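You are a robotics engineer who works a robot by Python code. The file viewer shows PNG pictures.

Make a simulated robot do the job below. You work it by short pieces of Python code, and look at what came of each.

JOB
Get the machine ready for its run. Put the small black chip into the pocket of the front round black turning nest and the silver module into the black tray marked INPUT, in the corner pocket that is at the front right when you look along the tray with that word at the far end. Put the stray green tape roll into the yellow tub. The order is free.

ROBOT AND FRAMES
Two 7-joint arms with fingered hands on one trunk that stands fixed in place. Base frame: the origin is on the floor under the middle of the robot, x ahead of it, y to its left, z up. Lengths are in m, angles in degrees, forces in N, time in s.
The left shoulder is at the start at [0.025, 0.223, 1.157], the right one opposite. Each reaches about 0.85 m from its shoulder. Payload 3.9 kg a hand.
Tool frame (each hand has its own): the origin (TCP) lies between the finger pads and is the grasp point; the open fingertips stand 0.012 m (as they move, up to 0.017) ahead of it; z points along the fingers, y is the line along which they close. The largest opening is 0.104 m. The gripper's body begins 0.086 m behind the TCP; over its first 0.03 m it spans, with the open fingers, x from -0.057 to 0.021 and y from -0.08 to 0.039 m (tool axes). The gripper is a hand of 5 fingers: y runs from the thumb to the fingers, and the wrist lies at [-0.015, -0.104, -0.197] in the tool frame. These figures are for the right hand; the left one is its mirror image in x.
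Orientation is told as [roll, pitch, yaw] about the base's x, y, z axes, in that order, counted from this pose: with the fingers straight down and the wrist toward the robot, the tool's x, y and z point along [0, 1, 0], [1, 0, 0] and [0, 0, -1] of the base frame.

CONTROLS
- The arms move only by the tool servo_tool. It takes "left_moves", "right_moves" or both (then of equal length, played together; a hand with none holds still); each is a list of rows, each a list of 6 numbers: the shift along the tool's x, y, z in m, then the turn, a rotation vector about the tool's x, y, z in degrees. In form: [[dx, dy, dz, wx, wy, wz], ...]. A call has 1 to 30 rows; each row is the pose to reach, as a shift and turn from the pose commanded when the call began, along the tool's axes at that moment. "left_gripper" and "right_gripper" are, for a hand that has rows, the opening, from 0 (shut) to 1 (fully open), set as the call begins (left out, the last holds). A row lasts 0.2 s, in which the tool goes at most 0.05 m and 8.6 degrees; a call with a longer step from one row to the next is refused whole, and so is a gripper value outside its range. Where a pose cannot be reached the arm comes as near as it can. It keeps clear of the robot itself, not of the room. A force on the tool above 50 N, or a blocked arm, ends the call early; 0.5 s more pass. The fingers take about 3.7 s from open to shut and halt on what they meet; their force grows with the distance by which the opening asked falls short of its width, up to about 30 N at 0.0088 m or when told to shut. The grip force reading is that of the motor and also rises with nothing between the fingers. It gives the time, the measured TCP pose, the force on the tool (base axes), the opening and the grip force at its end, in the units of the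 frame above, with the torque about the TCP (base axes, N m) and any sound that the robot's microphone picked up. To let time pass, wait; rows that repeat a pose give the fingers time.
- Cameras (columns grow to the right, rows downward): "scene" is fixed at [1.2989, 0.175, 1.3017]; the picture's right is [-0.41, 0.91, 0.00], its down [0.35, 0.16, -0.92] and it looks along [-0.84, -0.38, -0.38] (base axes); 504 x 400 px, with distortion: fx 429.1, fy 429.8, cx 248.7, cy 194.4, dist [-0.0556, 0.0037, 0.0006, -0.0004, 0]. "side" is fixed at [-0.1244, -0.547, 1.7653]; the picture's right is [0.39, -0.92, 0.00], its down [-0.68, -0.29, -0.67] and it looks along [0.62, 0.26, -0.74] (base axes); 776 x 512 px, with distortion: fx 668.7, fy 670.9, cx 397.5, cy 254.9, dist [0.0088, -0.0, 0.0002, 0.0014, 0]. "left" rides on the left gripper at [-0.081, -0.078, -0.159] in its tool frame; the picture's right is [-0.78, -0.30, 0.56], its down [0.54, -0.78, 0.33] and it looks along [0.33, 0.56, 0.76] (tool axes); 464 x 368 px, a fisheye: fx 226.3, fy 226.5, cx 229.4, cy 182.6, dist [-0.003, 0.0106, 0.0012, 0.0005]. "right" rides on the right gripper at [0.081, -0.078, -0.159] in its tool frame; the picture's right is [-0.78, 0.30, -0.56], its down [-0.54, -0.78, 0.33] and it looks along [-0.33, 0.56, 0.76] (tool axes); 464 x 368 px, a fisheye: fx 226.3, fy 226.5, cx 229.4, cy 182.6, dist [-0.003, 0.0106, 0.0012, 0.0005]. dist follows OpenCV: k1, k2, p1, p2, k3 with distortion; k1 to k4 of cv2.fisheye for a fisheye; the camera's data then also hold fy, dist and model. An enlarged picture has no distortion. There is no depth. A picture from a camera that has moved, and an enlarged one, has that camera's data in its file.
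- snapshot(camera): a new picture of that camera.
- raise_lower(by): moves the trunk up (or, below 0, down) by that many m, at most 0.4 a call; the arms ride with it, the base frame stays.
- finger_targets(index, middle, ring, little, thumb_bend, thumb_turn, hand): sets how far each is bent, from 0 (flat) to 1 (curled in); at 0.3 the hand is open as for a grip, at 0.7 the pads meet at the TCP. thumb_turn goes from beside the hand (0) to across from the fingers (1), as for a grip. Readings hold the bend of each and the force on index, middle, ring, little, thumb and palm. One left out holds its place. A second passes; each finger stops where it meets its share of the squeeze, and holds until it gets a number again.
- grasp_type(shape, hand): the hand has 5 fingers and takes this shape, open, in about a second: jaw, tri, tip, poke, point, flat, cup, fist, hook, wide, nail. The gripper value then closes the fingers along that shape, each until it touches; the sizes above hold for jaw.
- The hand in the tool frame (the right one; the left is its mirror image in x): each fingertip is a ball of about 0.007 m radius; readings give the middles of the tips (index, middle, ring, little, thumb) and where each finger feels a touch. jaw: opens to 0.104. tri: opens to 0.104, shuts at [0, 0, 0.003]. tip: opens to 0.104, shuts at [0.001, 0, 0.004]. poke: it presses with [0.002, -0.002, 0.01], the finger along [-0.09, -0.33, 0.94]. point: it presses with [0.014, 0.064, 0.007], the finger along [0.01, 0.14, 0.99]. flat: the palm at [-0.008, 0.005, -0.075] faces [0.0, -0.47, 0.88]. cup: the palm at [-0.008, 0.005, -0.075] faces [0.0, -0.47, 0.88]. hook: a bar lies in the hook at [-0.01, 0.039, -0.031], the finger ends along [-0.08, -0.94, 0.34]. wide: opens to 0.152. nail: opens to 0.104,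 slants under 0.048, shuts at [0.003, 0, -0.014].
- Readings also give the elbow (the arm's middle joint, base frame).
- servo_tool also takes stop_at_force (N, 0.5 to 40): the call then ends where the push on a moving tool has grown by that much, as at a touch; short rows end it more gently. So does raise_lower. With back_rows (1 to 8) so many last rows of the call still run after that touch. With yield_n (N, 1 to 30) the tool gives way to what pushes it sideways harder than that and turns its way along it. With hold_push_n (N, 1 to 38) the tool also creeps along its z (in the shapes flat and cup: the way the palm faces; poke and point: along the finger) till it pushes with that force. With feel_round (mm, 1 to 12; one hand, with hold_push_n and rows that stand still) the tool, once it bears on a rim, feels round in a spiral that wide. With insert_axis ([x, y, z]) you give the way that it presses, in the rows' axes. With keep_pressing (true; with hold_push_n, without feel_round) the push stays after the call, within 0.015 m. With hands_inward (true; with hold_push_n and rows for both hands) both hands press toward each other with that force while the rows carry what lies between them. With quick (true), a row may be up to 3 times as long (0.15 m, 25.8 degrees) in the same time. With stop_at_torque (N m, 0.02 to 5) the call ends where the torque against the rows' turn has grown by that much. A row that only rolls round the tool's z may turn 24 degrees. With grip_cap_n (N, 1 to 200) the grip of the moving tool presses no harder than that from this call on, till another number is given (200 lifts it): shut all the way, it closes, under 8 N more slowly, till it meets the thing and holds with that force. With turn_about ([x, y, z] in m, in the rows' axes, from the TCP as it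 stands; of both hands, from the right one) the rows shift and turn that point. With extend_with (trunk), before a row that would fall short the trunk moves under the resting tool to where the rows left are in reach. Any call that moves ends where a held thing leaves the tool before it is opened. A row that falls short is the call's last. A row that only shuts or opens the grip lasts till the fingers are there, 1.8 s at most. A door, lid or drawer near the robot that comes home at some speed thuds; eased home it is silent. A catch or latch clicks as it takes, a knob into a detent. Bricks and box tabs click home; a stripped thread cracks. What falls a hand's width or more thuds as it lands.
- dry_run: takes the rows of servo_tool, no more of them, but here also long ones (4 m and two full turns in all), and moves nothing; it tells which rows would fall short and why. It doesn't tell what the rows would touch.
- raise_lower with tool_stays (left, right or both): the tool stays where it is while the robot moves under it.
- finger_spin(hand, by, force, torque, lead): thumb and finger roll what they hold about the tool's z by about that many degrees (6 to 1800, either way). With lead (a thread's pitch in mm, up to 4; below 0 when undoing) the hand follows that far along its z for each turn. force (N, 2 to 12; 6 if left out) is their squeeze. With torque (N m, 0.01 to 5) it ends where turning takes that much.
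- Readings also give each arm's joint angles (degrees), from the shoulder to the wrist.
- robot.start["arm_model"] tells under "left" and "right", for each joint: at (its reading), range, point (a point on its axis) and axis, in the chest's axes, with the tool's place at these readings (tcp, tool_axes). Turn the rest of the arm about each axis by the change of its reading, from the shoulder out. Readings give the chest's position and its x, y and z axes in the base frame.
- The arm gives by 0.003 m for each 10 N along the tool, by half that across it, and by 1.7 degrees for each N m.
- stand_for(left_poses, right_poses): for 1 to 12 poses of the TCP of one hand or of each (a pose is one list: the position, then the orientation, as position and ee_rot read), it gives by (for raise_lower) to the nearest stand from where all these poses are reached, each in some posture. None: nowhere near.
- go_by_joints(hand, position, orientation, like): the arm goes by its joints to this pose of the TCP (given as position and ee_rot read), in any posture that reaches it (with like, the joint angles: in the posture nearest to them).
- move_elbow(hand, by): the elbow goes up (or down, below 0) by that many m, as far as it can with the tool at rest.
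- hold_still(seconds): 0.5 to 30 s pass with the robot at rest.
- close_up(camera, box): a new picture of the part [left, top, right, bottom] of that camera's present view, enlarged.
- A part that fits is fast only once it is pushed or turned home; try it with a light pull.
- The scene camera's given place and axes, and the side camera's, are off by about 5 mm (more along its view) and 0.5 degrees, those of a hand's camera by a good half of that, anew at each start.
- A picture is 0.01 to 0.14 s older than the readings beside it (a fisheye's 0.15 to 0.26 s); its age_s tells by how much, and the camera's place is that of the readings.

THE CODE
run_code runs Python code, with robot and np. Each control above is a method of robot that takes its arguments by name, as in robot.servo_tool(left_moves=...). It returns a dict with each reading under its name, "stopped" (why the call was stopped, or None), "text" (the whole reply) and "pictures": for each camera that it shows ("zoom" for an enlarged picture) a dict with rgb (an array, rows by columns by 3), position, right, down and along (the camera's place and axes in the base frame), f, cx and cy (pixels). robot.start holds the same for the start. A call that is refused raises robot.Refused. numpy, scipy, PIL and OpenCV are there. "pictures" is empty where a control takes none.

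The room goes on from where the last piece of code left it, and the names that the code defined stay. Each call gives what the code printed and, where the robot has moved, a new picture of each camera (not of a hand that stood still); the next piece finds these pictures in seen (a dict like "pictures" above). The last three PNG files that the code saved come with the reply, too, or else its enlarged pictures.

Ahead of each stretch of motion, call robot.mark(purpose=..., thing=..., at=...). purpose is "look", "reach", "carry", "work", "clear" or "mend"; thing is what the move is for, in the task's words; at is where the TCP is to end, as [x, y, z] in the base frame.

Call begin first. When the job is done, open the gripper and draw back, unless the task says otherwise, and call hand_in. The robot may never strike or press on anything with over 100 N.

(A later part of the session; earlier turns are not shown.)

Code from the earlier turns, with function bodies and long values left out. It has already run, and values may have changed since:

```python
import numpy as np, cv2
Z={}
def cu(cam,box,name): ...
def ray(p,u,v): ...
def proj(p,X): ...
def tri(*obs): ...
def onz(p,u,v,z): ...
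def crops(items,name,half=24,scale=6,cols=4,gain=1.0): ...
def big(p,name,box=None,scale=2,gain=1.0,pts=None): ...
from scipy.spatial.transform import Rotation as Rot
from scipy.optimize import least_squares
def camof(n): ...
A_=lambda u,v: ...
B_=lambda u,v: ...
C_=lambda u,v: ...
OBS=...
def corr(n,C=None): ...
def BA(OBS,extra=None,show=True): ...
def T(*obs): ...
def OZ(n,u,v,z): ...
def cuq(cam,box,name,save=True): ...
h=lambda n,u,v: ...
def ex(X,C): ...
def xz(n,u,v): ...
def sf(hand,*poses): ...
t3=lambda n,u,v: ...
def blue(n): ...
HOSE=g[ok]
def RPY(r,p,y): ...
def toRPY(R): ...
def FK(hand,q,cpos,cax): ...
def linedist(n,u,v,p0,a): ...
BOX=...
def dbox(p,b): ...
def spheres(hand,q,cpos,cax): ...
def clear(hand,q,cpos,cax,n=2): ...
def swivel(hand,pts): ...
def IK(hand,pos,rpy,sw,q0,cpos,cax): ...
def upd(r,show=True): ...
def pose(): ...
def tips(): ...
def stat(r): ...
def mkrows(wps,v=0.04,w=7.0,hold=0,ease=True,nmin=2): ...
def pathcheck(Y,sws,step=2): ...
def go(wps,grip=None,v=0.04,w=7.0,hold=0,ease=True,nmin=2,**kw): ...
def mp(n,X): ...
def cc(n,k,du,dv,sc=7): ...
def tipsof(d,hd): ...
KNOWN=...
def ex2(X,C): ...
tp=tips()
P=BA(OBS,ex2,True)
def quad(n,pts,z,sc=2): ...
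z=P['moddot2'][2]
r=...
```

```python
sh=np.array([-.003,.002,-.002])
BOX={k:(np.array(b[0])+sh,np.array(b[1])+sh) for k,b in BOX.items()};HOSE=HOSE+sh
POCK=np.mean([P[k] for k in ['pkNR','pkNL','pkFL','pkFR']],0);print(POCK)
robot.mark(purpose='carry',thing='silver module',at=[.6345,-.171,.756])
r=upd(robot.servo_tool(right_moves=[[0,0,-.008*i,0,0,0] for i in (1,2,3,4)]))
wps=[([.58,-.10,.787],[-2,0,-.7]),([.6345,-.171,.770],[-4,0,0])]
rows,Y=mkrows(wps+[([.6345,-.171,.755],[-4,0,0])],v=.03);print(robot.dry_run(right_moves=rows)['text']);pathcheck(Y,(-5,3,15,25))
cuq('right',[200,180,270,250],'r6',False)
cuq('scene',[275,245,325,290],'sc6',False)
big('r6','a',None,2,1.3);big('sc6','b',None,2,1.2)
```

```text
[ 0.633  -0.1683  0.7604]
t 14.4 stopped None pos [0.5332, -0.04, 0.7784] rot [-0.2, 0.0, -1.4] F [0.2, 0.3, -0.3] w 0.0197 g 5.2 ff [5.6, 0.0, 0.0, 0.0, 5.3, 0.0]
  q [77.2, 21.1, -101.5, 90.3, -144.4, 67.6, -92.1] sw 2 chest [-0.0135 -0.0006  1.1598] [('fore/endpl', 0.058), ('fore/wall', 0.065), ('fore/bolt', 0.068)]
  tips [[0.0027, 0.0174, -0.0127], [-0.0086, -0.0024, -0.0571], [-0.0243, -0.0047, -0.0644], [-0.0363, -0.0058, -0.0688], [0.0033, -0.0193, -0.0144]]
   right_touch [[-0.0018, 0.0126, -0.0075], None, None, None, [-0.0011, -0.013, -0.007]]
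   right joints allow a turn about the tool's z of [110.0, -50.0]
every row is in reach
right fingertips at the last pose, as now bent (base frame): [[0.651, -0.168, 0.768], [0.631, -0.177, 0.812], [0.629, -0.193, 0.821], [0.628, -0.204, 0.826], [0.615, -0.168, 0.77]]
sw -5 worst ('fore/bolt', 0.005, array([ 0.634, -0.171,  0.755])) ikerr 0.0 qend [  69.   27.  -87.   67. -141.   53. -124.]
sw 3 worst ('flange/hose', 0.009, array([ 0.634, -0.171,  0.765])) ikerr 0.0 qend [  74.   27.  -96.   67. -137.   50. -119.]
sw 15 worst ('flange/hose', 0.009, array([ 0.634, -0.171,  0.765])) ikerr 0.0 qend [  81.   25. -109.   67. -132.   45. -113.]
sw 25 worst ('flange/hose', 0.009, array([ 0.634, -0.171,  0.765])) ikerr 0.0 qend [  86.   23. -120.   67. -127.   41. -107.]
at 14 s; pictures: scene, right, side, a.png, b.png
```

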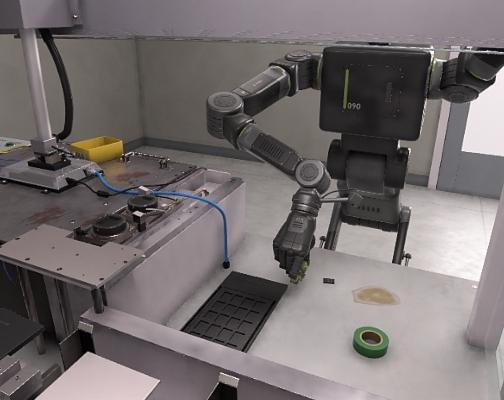

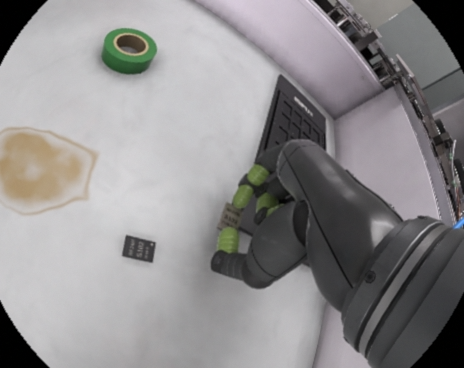

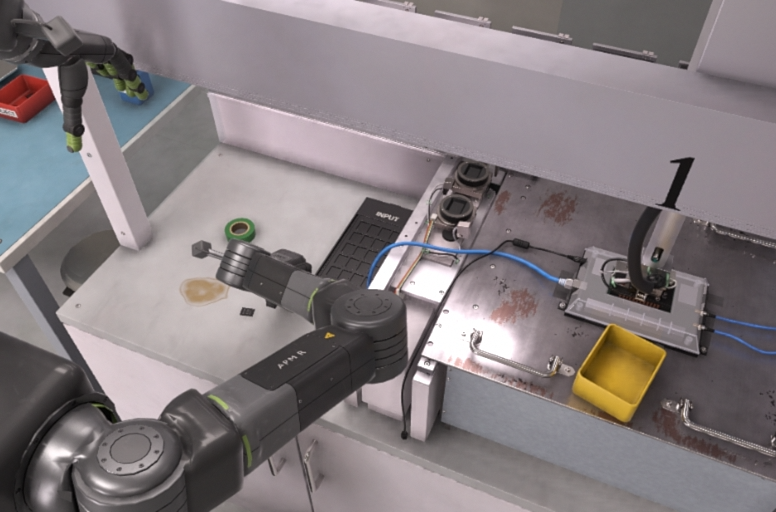

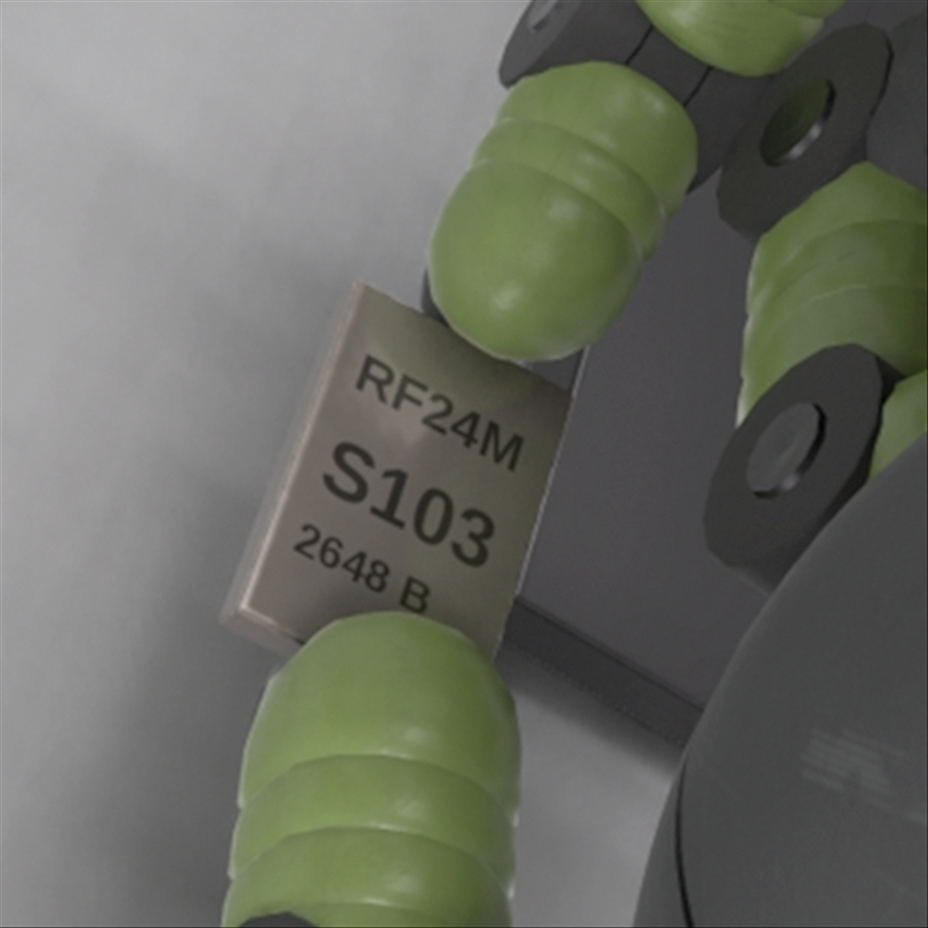

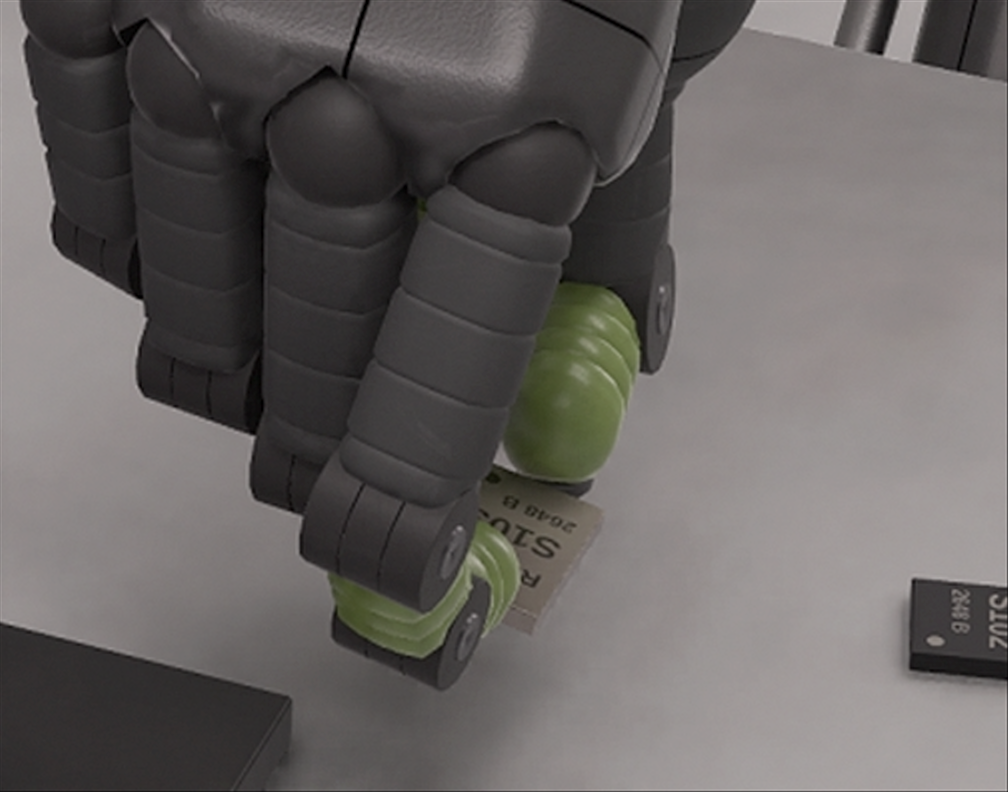

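```python
L_,W_,H_=.0248,.0166,.003
MP={'FL':[L_/2,W_/2,0],'FR':[L_/2,-W_/2,0],'NR':[-L_/2,-W_/2,0],'NL':[-L_/2,W_/2,0],'dot':[-.0094,-.0055,0]}
for k in('FL','FR','NR','NL'): MP[k+'b']=MP[k][:2]+[-H_]
def fitpart(obs,x0):
    def f(x):
        R=Rot.from_euler('xyz',x[3:],degrees=True).as_matrix();r=[]
        for n,k,u,v in obs:
            r+=list(mp(n,R@np.array(MP[k])+x[:3]/1000)[0]-[u/2,v/2])
        return r
    s=least_squares(f,np.concatenate([np.array(x0[:3])*1000,x0[3:]]));x=s.x.copy();x[:3]/=1000
    p,R=pose();Rm=Rot.from_euler('xyz',x[3:],degrees=True).as_matrix()
    print('part',x,'res',np.round(s.fun,1),'in tool',R.T@(x[:3]-p))
    return x,R.T@(x[:3]-p),R.T@Rm
x,pt,Rt=fitpart([('r6','FL',358,282),('r6','FR',575,400),('r6','NL',238,608),('r6','NLb',221,621),('sc6','NL',603,510),('sc6','FL',536,618),('sc6','FLb',531,635),('sc6','dot',493,478)],[.532,-.038,.787,0,0,0])
fitpart([('r6','FL',358,282),('r6','FR',575,400),('r6','NL',238,608),('r6','NLb',221,621)],x);
fitpart([('sc6','NL',603,510),('sc6','FL',536,618),('sc6','FLb',531,635),('sc6','dot',493,478)],x);
cuq('left',[310,170,360,220],'l6',False);big('l6','a',None,2,1.2)
```

```text
part [ 0.5327 -0.0383  0.7861 -9.9306  2.5346 -3.0201] res [ 3.   0.6  0.5 -0.3  1.9  0.7  0.9  1.4  3.6  1.4  1.8  1.6  1.9  2.5  3.2  1.9] in tool [ 0.0017 -0.0005 -0.0077]
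part [  0.5319  -0.0372   0.7877 -10.8704   4.3898  -3.6388] res [ 0.5  0.2 -0.3 -0.4  0.4 -0.8 -0.6  0.9] in tool [ 0.0027 -0.0014 -0.0094]
part [  0.5266  -0.0407   0.7823 -11.1912   2.2381  -1.9981] res [-0.1 -0.1  0.1 -0.4 -0.1  0.4  0.1  0. ] in tool [-0.0009 -0.0066 -0.0039]
at 14 s; pictures: a.png
```

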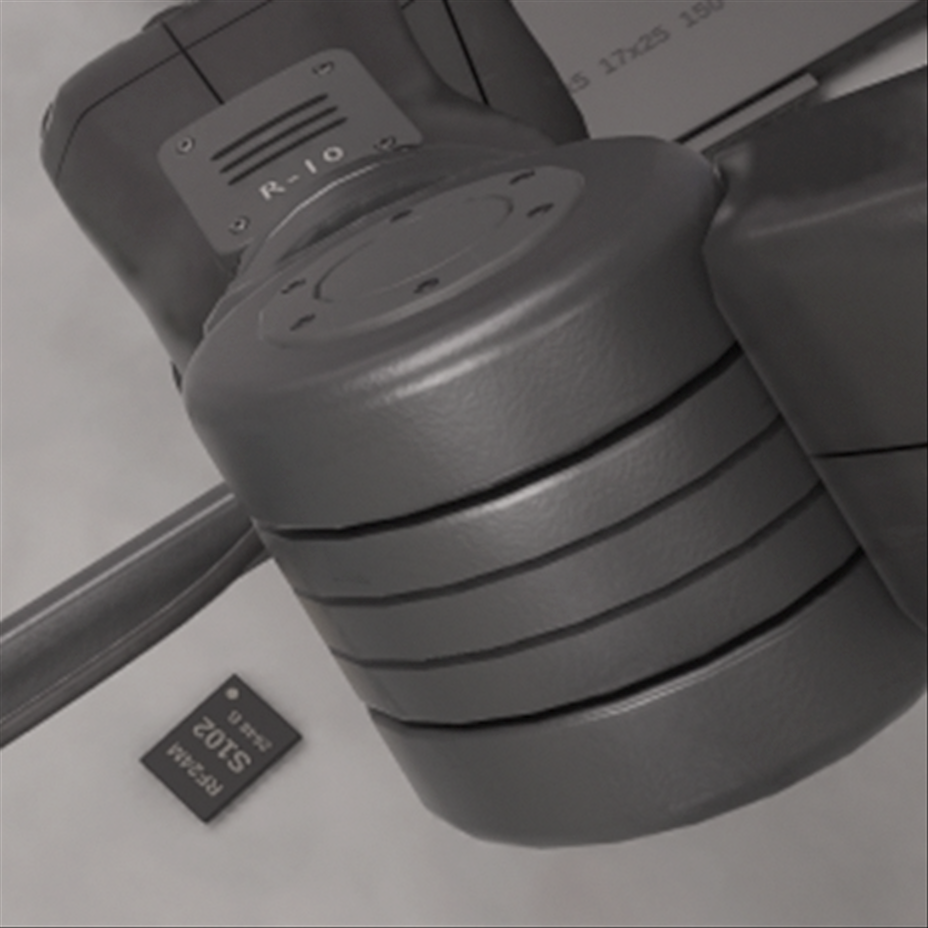

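```python
e=[-4,0,1.3]
Rg=RPY(*e);print(Rot.from_matrix(Rg@Rt).as_euler('xyz',degrees=True))
tg=np.array([POCK[0],POCK[1]+.0003,0.774])-Rg@pt;print(tg)
r=go([([.585,-.105,.783],[-2.5,0,0]),(tg,e)],v=.028)
cuq('right',[195,175,275,255],'r7',False)
u,v=mp('Sscene',POCK)[0];cuq('scene',[u-25,v-28,u+25,v+14],'sc7',False)
cuq('scene',[170,150,310,270],'sc7w',False)
PK=np.array([P[k] for k in ['pkFL','pkFR','pkNR','pkNL']])
big('r7','a',None,2,1.7,mp('r7',PK));big('sc7','b',None,2,1.7,mp('sc7',PK));big('sc7w','c',None,2,1.3)
```

```text
[-13.7324   2.4217  -0.4846]
[ 0.6336 -0.1702  0.7664]
t 16.5 stopped None pos [0.6346, -0.1708, 0.7663] rot [-3.7, 0.1, 0.9] F [-0.1, 0.5, 0.4] w 0.0197 g 5.0 ff [5.6, 0.2, 0.0, 0.1, 5.3, 0.1]
  q [78.9, 27.1, -102.5, 69.0, -132.8, 47.9, -117.3] sw 9 chest [-0.0134 -0.0003  1.1592] [('flange/hose', 0.009), ('palm/wall', 0.017), ('wrist/hose', 0.021)]
  tips [[0.0027, 0.0174, -0.0127], [-0.0086, -0.0024, -0.0571], [-0.0243, -0.0047, -0.0644], [-0.0363, -0.0058, -0.0688], [0.0033, -0.0193, -0.0144]]
   right_touch [[-0.0016, 0.0121, -0.0084], None, None, None, [-0.0006, -0.0125, -0.0072]]
   right joints allow a turn about the tool's z of [80.0, -30.0]
at 17 s; pictures: scene, right, side, a.png, b.png, c.png
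```

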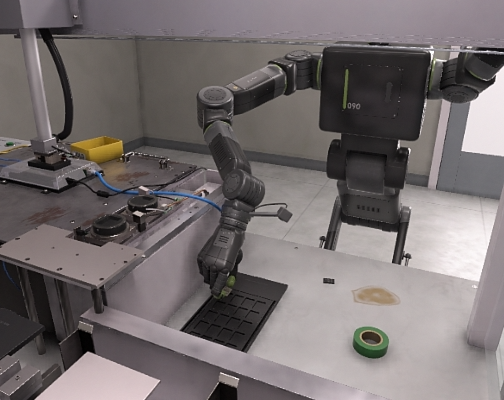

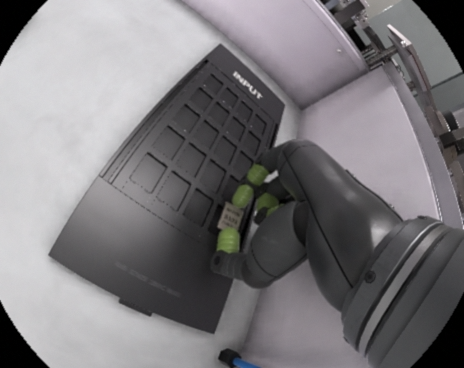

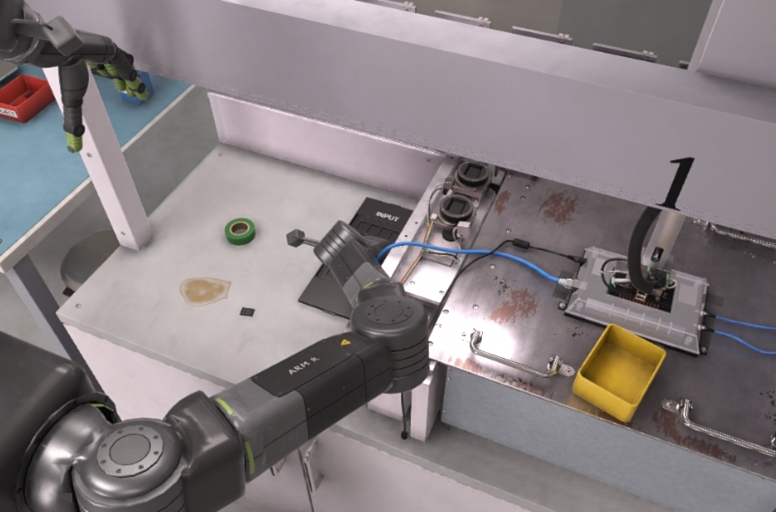

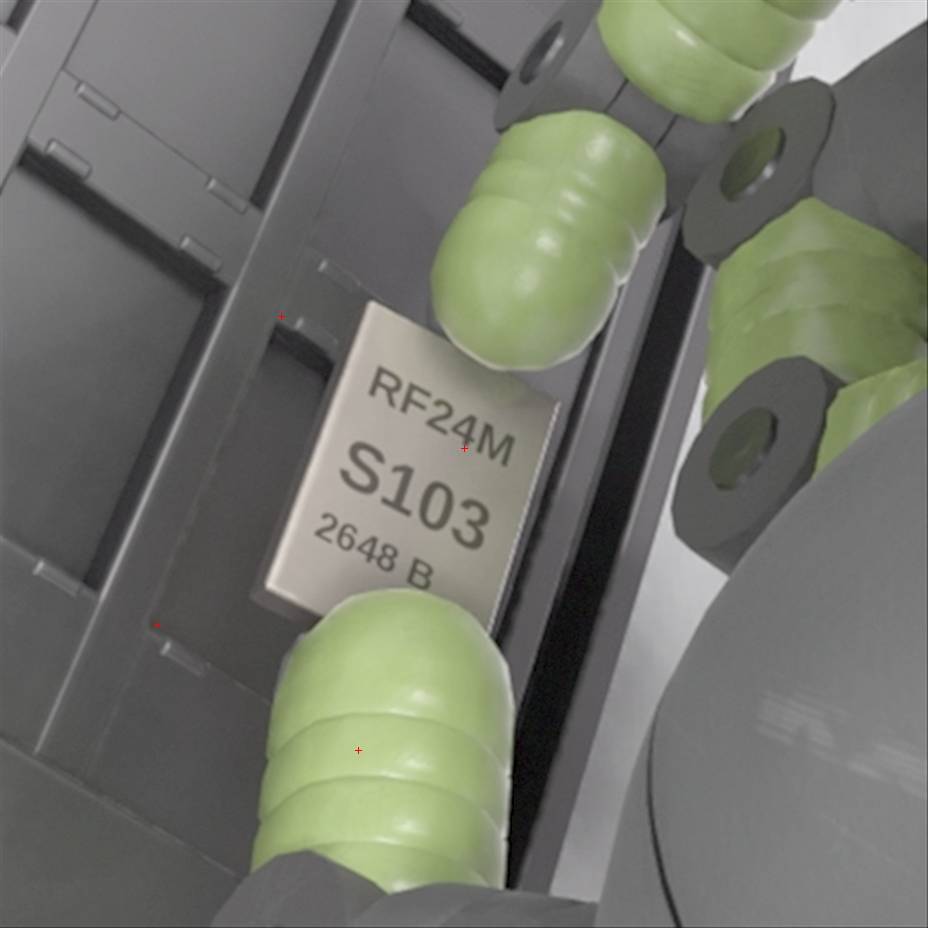

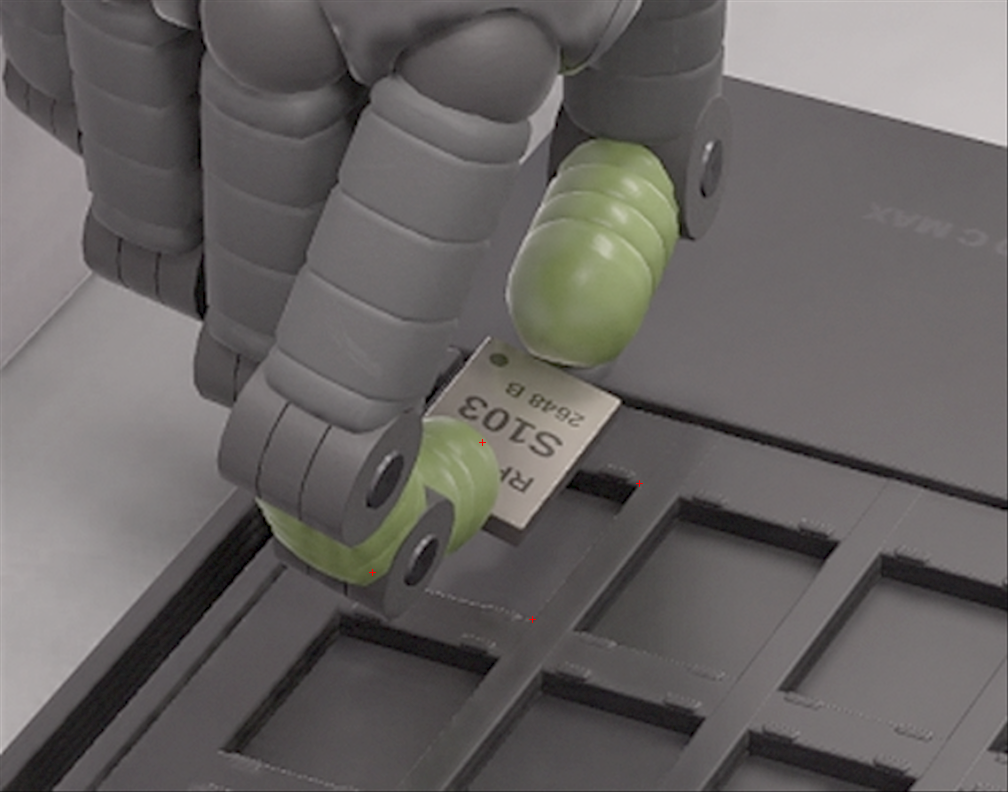

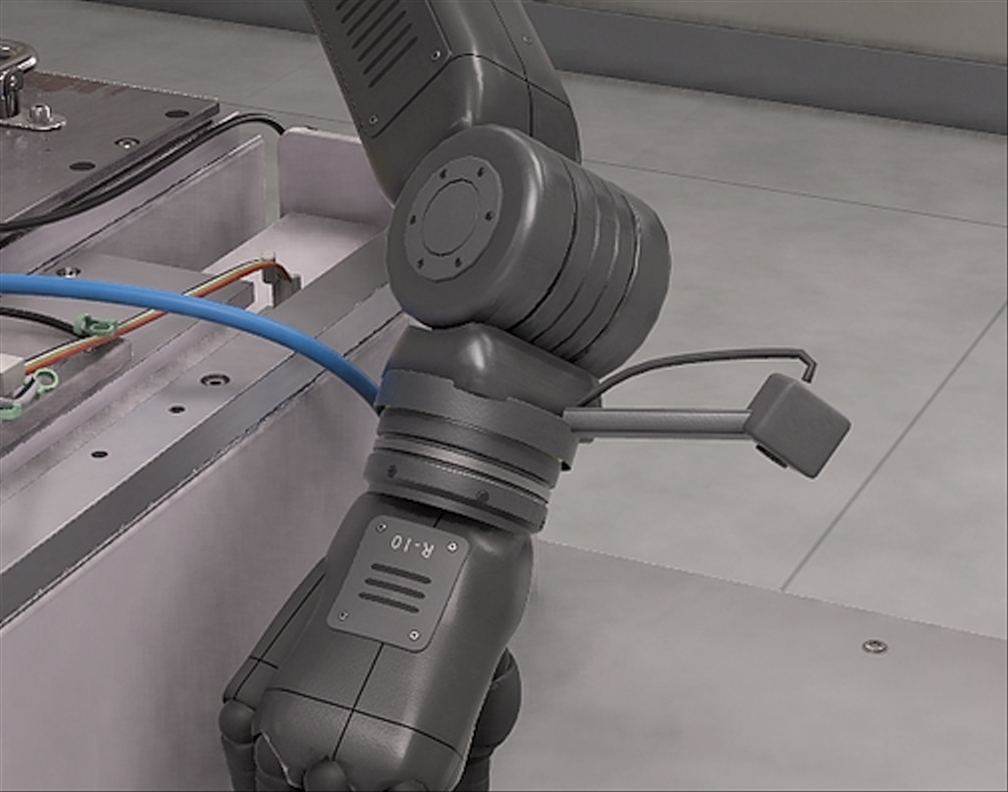

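```python
dy=np.array([0,.025,0]);
def off(n,L):
    d=np.array([np.array([u,v])-2*mp(n,X)[0] for X,u,v in L]);print(n,np.round(d,1).tolist());return d.mean(0)
o1=off('r7',[(P['pkFL'],274,322),(P['pkNL'],150,626),(P['pkFR']+dy,228,286),(P['pkNR']+dy,98,592)])
o2=off('sc7',[(P['pkNL'],637,487),(P['pkNR']+dy,680,497),(P['pkNL']+dy,838,544),(P['pkFR']+dy,573,630)])
ob=[('r7',k,u-o1[0],v-o1[1]) for k,u,v in (('FL',370,300),('FR',558,403),('NL',265,586),('NLb',251,598))]+[('sc7',k,u-o2[0],v-o2[1]) for k,u,v in (('NL',622,400),('FL',523,529),('FLb',516,547),('NR',490,337),('dot',498,359))]
x,pt,Rt=fitpart(ob,[.634,-.168,.774,-14,2,0])
Rm=Rot.from_euler('xyz',x[3:],degrees=True).as_matrix()
for k in MP: print(k,(Rm@np.array(MP[k])+x[:3]-POCK)*1000)
print((PK-POCK)*1000)
print('depth', [ (d,2*mp('sc7',P['pkNR']+dy-[0,0,d])[0]+o2) for d in (0,.002,.0025,.003)])
crops([h('r7',370,300),h('r7',558,403),h('r7',265,586),h('r7',251,598),h('sc7',622,400),h('sc7',523,529),h('sc7',490,337),h('sc7',680,497),h('r7',274,322),h('r7',228,286),h('r7',98,592),h('sc7',637,487)],'c',half=18,scale=7,gain=1.8)
```

```text
r7 [[-7.5, 6.1], [-7.4, 2.4], [-3.4, 2.3], [-2.7, 4.6]]
sc7 [[-1.5, 3.5], [0.1, 0.6], [-1.7, 5.0], [-0.9, 0.4]]
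part [  0.6337  -0.1675   0.7743 -13.2981   2.6586  -0.381 ] res [ 1.1  0.3 -0.  -0.9  1.4  0.5  0.   0.8 -0.  -0.2 -0.6  0.1  0.5  1.   1.3 -0.1  2.1  1.7] in tool [ 0.0027 -0.0009 -0.0082]
FL [13.0289  8.7475 11.4447]
FR [13.0986 -7.4082 15.2589]
NR [-11.6741  -7.2435  16.4092]
NL [-11.7438   8.9123  12.595 ]
dot [-8.6892 -4.5383 15.6267]
FLb [12.8889  8.0584  8.5283]
FRb [12.9586 -8.0973 12.3425]
NRb [-11.8141  -7.9326  13.4928]
NLb [-11.8838   8.2231   9.6786]
[[ 13.6129   9.9774  -0.018 ]
 [ 13.3861  -9.9507  -0.0233]
 [-13.4538  -9.8966  -0.0454]
 [-13.5452   9.8699   0.0866]]
depth [(0, array([678.9266, 498.8022])), (0.002, array([679.0267, 513.5542])), (0.0025, array([679.0517, 517.2383])), (0.003, array([679.0767, 520.9208]))]
at 17 s; pictures: c.png
```

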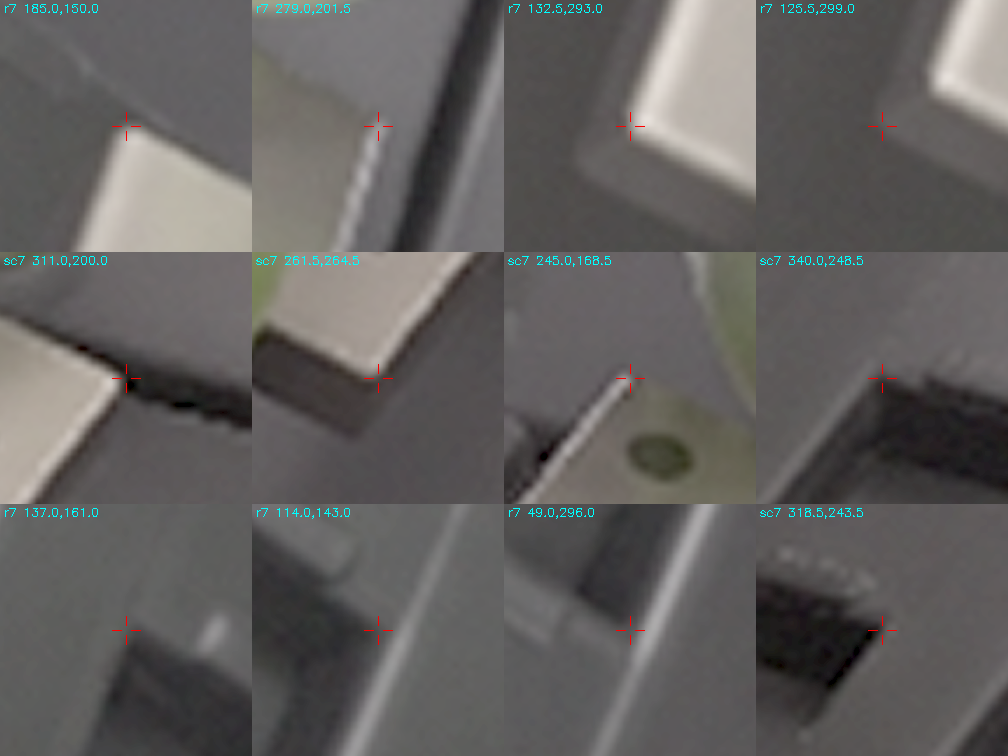

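```python
def rel(d,n=2,rot=(0,0,0),hold=0,**kw):
    p,R=pose();dt=R.T@np.array(d,float);wt=R.T@np.array(rot,float)
    rows=[list(map(float,np.concatenate([dt,wt])*(i+1)/n)) for i in range(n)]
    return upd(robot.servo_tool(right_moves=rows+[rows[-1]]*hold,**kw))
r=rel([-.0005,0.0002,-.0075],3)
cuq('right',[195,175,275,255],'r8',False)
u,v=mp('Sscene',POCK)[0];cuq('scene',[u-25,v-28,u+25,v+14],'sc8',False)
big('r8','a',None,2,1.7,mp('r8',np.vstack([PK,PK+dy])));big('sc8','b',None,2,1.7,mp('sc8',PK))
```

```text
t 17.7 stopped None pos [0.6333, -0.1712, 0.7588] rot [-3.7, 0.1, 0.9] F [0.6, -0.9, 0.2] w 0.0197 g 5.1 ff [5.6, 0.0, 0.0, 0.1, 5.5, 0.0]
  q [78.1, 27.1, -102.7, 68.7, -133.7, 47.3, -116.5] sw 9 chest [-0.0135 -0.0003  1.1591] [('flange/hose', 0.007), ('palm/wall', 0.015), ('wrist/hose', 0.016)]
  tips [[0.0029, 0.0168, -0.014], [-0.0086, -0.0024, -0.0571], [-0.0243, -0.0047, -0.0644], [-0.0363, -0.0058, -0.0688], [0.0025, -0.019, -0.0131]]
   right_touch [[-0.002, 0.0116, -0.0085], None, None, None, [-0.0008, -0.0128, -0.0069]]
   right joints allow a turn about the tool's z of [80.0, -20.0]
at 18 s; pictures: scene, right, side, a.png, b.png
```

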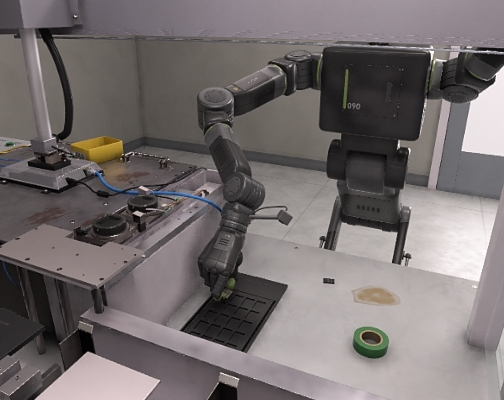

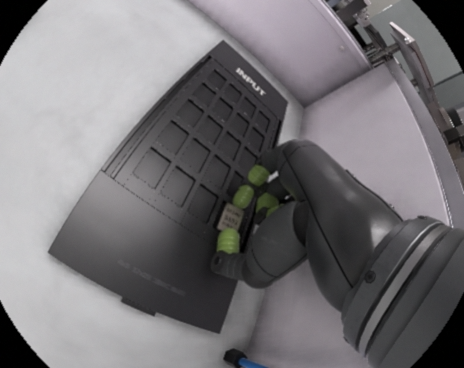

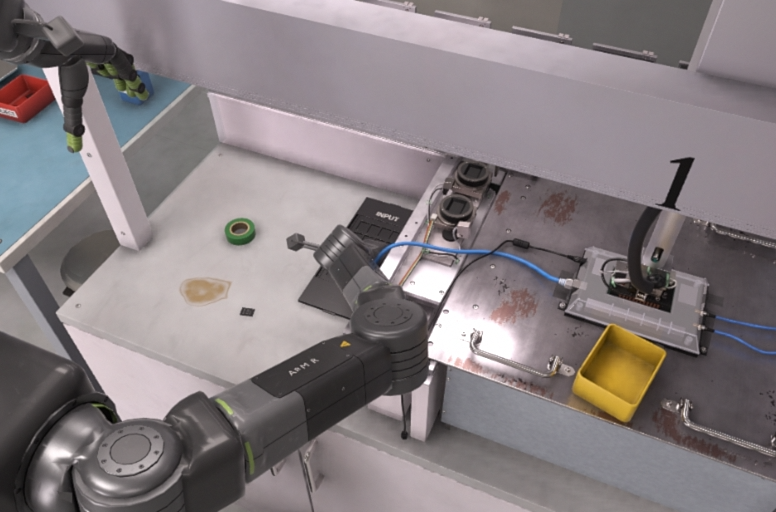

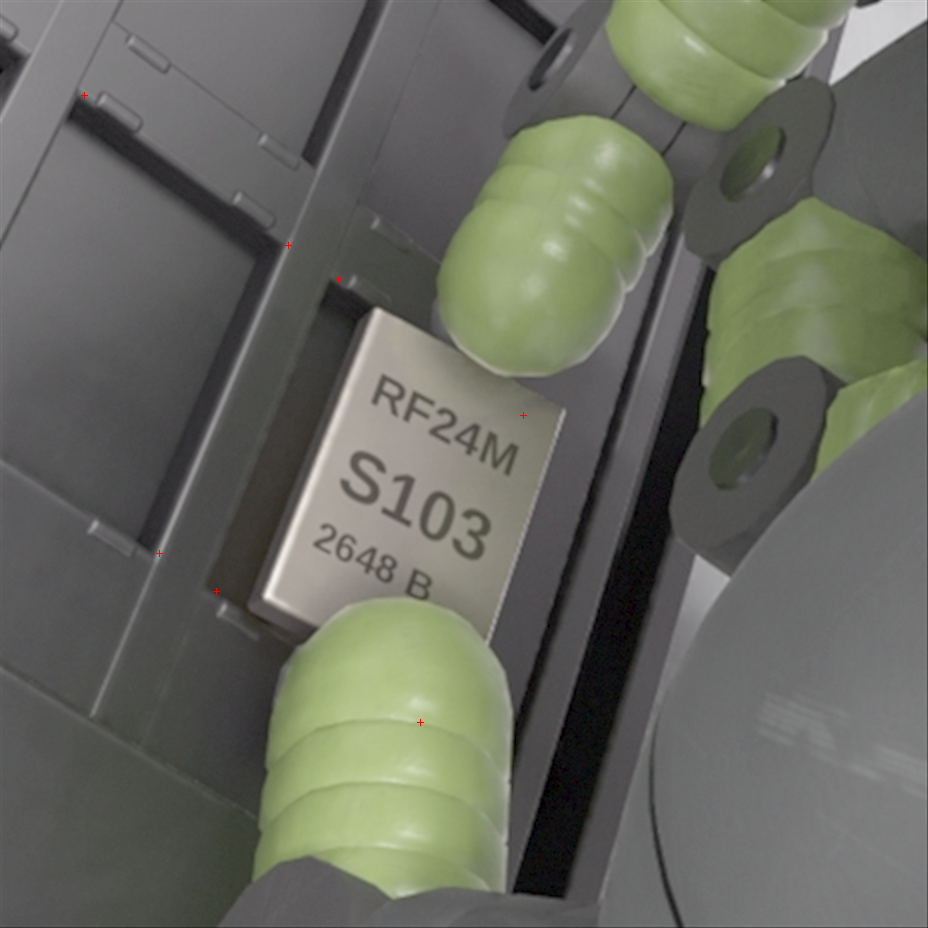

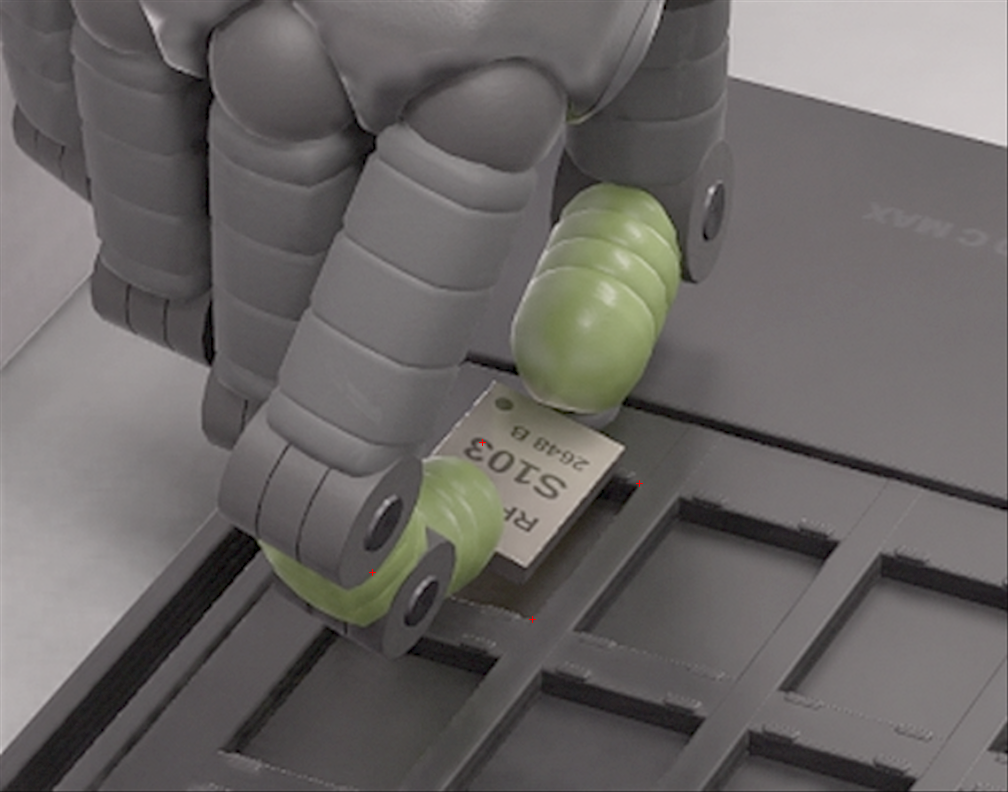

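```python
o1=off('r8',[(P['pkFL'],330,280),(P['pkNL'],205,587),(P['pkFR']+dy,284,243),(P['pkNR']+dy,153,552),(P['pkFL']+dy,76,95)])
ob=[('r8',k,u-o1[0],v-o1[1]) for k,u,v in (('FL',377,306),('FR',566,410),('NL',261,598),('NLb',247,608))]+[('sc8',k,u-o2[0],v-o2[1]) for k,u,v in (('NL',626,447),('FL',526,569),('FLb',519,586),('NR',495,381),('dot',504,404))]
x,pt,Rt=fitpart(ob,x)
Rm=Rot.from_euler('xyz',x[3:],degrees=True).as_matrix()
for k in MP: print(k,(Rm@np.array(MP[k])+x[:3]-POCK)*1000)
```

```text
r8 [[-8.5, 1.5], [-11.2, -3.9], [-3.8, -2.1], [-5.7, -1.3], [-8.2, 0.4]]
part [  0.6314  -0.1684   0.7671 -14.5394  -0.4491  -0.381 ] res [ 0.1  0.4 -0.7 -0.9  0.6  0.   0.   0.4 -0.9 -0.  -0.8 -1.1 -0.3  0.5  1.  -0.2  1.2  0.9] in tool [ 0.0023 -0.0018 -0.0085]
FL [10.8835  7.8931  4.7778]
FR [10.744  -8.1748  8.945 ]
NR [-14.0547  -8.0098   8.7506]
NL [-13.9151   8.058    4.5834]
dot [-11.0313  -5.3196   8.0712]
FLb [10.9013  7.1398  1.8739]
FRb [10.7618 -8.928   6.0411]
NRb [-14.0369  -8.7631   5.8468]
NLb [-13.8974   7.3047   1.6795]
at 18 s; pictures: none, as the robot has not moved
```

```python
r=rel([.0012,0.0008,-.0013],2)
def look(i):
    cuq('right',[195,175,275,255],f'r{i}',False)
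    u,v=mp('Sscene',POCK)[0];cuq('scene',[u-25,v-28,u+25,v+14],f'sc{i}',False)
    big(f'r{i}','a',None,2,1.7);big(f'sc{i}','b',None,2,1.7)
look(9)
def track(n0,n1,u,v,hw=14,sr=30):
    a=cv2.cvtColor(Z[n0]['rgb'],cv2.COLOR_RGB2GRAY).astype(np.float32);b=cv2.cvtColor(Z[n1]['rgb'],cv2.COLOR_RGB2GRAY).astype(np.float32)
    t=cv2.getRectSubPix(a,(2*hw+1,2*hw+1),(u/2,v/2));s=cv2.getRectSubPix(b,(2*(hw+sr)+1,2*(hw+sr)+1),(u/2,v/2))
    m=cv2.matchTemplate(s,t,cv2.TM_CCOEFF_NORMED);j,i=np.unravel_index(m.argmax(),m.shape)
    j=min(max(j,1),2*sr-1);i=min(max(i,1),2*sr-1)
    sub=lambda l,c,r:0.5*(l-r)/(l-2*c+r)
    return u+2*(i-sr+sub(*m[j,i-1:i+2])),v+2*(j-sr+sub(*m[j-1:j+2,i])),float(m.max())
for n0,n1,pts,hw in (('r8','r9',[(377,306),(566,410),(261,598),(415,505)],12),('r8','r9',[(284,243),(153,552),(76,95)],25),('sc8','sc9',[(626,447),(526,569),(495,381),(504,404)],10)):
    for u,v in pts: print(n0,(u,v),np.round(track(n0,n1,u,v,hw),2))
```

```text
t 18.5 stopped None pos [0.6345, -0.1695, 0.7568] rot [-3.7, 0.1, 0.9] F [-1.1, -0.4, 0.0] w 0.0197 g 4.4 ff [5.5, 0.0, 0.0, 0.0, 5.5, 0.0]
  q [78.0, 26.7, -102.7, 68.1, -133.6, 47.1, -116.7] sw 9 chest [-0.0135 -0.0003  1.1591] [('flange/hose', 0.008), ('wrist/hose', 0.016), ('palm/wall', 0.017)]
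  tips [[0.0029, 0.0168, -0.014], [-0.0086, -0.0024, -0.0571], [-0.0243, -0.0047, -0.0644], [-0.0363, -0.0058, -0.0688], [0.0025, -0.019, -0.0131]]
   right_touch [[-0.002, 0.0123, -0.0083], None, None, None, [-0.001, -0.013, -0.0073]]
   right joints allow a turn about the tool's z of [70.0, -20.0]
r8 (377, 306) [377.73 306.24   0.99]
r8 (566, 410) [565.73 409.71   0.94]
r8 (261, 598) [263.09 598.94   0.98]
r8 (415, 505) [416.13 505.11   0.97]
r8 (284, 243) [300.55 248.82   0.98]
r8 (153, 552) [169.01 561.37   0.98]
r8 (76, 95) [91.6  98.37  1.  ]
sc8 (626, 447) [627.8  464.03   0.97]
sc8 (526, 569) [529.38 586.64   0.98]
sc8 (495, 381) [490.16 379.37   0.81]
sc8 (504, 404) [505.77 421.87   0.94]
at 19 s; pictures: scene, side, a.png, b.png
```

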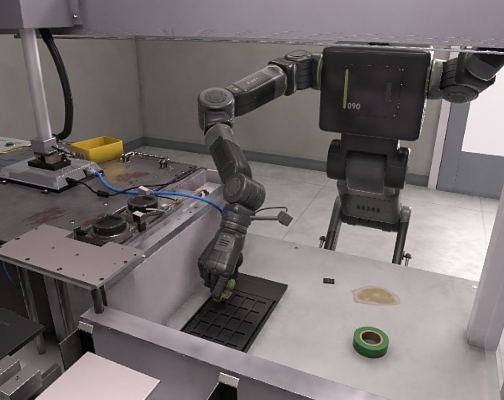

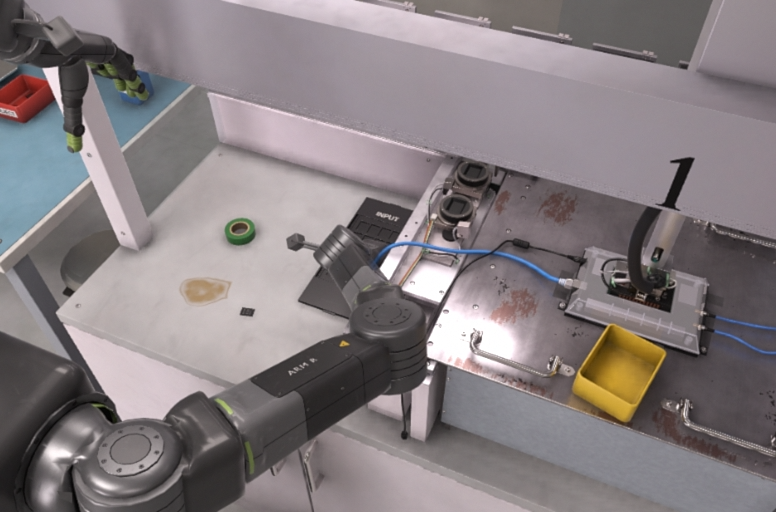

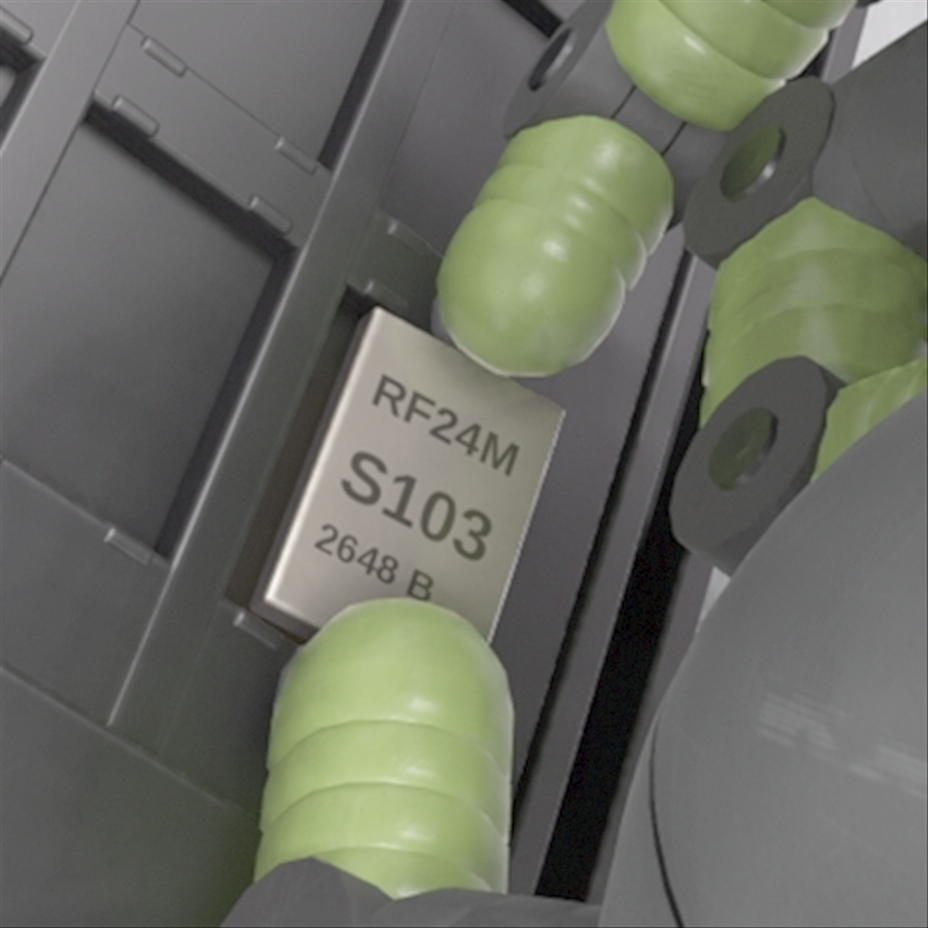

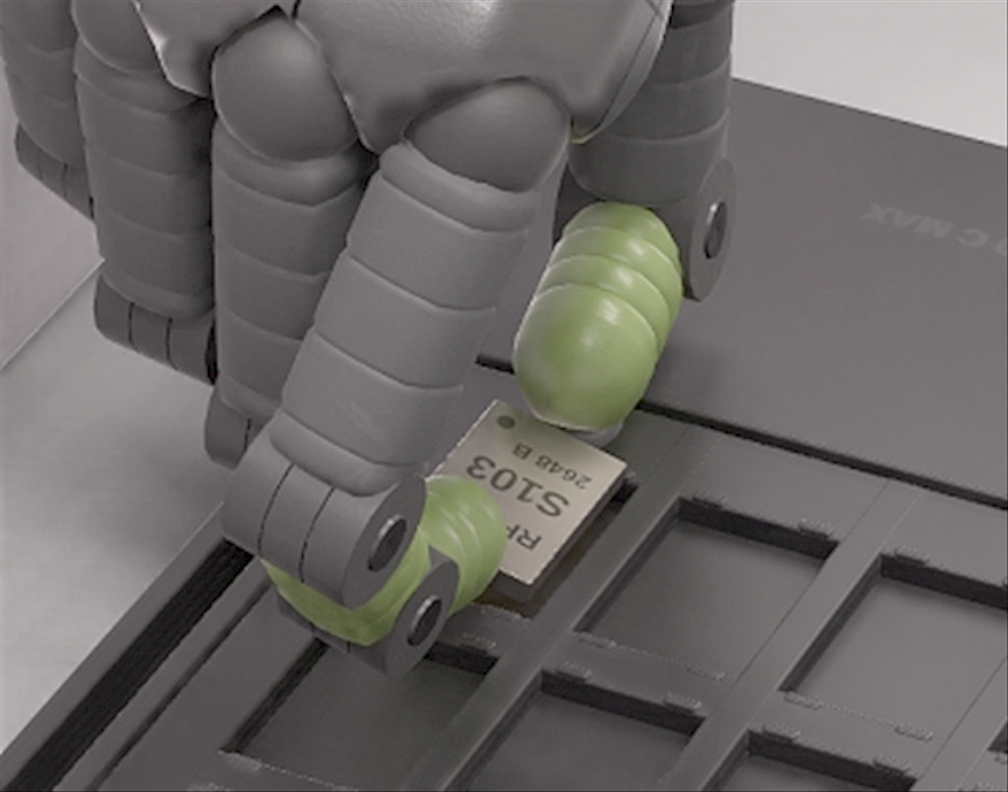

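```python
o1=off('r9',[(P['pkFL'],347,286),(P['pkNL'],221,597),(P['pkFR']+dy,300.5,248.8),(P['pkNR']+dy,169,561.4),(P['pkFL']+dy,91.6,98.4)])
ob=[('r9',k,u-o1[0],v-o1[1]) for k,u,v in (('FL',377.7,306),('FR',566,410),('NL',263,599),('NLb',249,609))]+[('sc9',k,u-o2[0],v-o2[1]) for k,u,v in (('NL',628,464),('FL',529,586.6),('FLb',522,603.6),('NR',497,399),('dot',505.8,422))]
x,pt,Rt=fitpart(ob,x)
Rm=Rot.from_euler('xyz',x[3:],degrees=True).as_matrix()
B=np.array([(Rm@np.array(MP[k])+x[:3]-POCK) for k in('FLb','FRb','NRb','NLb')]);print(B*1000)
e=B.mean(0)
if abs(e[0])<.0009 and abs(e[1])<.001:
    r=rel([-e[0]*.8,-e[1]*.5,-.003],4,stop_at_force=2.5,hold=1)
    look(10)
```

```text
r9 [[-2.6, -18.9], [-5.9, -25.8], [2.0, -22.7], [0.1, -23.8], [-1.5, -22.6]]
part [  0.6321  -0.1678   0.7654 -13.663   -0.0558  -0.3457] res [ 0.2  0.1 -0.7 -1.   0.3  0.2 -0.5  0.4 -0.9 -0.6 -1.2 -1.1 -0.4  0.5  0.7 -0.3  1.   0.7] in tool [ 0.0012 -0.0024 -0.0087]
[[ 11.5433   7.7593   0.1254]
 [ 11.4421  -8.3706   4.0465]
 [-13.3574  -8.221    4.0224]
 [-13.2563   7.9089   0.1013]]
at 19 s; pictures: none, as the robot has not moved
```

```python
p,R=pose()
ds=[[.0008,.0001,0],[.0008,.0001,-.0005],[.0008,.0001,-.0013],[.0008,.0001,-.0021],[.0008,.0001,-.0029],[.0008,.0001,-.0034]]
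r=upd(robot.servo_tool(right_moves=[list(map(float,R.T@np.array(d)))+[0,0,0] for d in ds],stop_at_force=2.5))
look(10)
for n0,n1,pts,hw in (('r8','r10',[(377,306),(566,410),(261,598),(415,505)],12),('r8','r10',[(284,243),(153,552),(76,95)],25),('sc8','sc10',[(626,447),(526,569),(495,381),(504,404)],10)):
    for u,v in pts: print(n0,(u,v),np.round(track(n0,n1,u,v,hw),2))
```

```text
t 19.9 stopped None pos [0.6349, -0.1696, 0.7541] rot [-3.7, 0.0, 0.9] F [0.7, -0.6, 1.0] w 0.0197 g 4.6 ff [6.5, 0.0, 0.1, 0.0, 6.4, 0.0]
  q [77.7, 26.3, -102.7, 67.2, -133.6, 46.6, -116.9] sw 9 chest [-0.0137 -0.0002  1.1592] [('flange/hose', 0.009), ('wrist/hose', 0.014), ('fore/wall', 0.017)]
  tips [[0.0029, 0.0168, -0.014], [-0.0086, -0.0024, -0.0571], [-0.0243, -0.0047, -0.0644], [-0.0363, -0.0058, -0.0688], [0.0025, -0.019, -0.0131]]
   right_touch [[-0.001, 0.0128, -0.008], None, None, None, [-0.0009, -0.0146, -0.0066]]
   right joints allow a turn about the tool's z of [70.0, -20.0]
r8 (377, 306) [378.15 306.76   0.96]
r8 (566, 410) [565.46 407.96   0.82]
r8 (261, 598) [262.18 599.77   0.98]
r8 (415, 505) [415.49 506.63   0.98]
r8 (284, 243) [319.61 263.59   0.97]
r8 (153, 552) [187.21 584.13   0.99]
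r8 (76, 95) [107.27 113.28   0.99]
sc8 (626, 447) [624.33 493.27   0.97]
sc8 (526, 569) [526.   614.14   0.92]
sc8 (495, 381) [488.5  379.46   0.73]
sc8 (504, 404) [502.11 450.47   0.89]
at 20 s; pictures: scene, side, a.png, b.png
```

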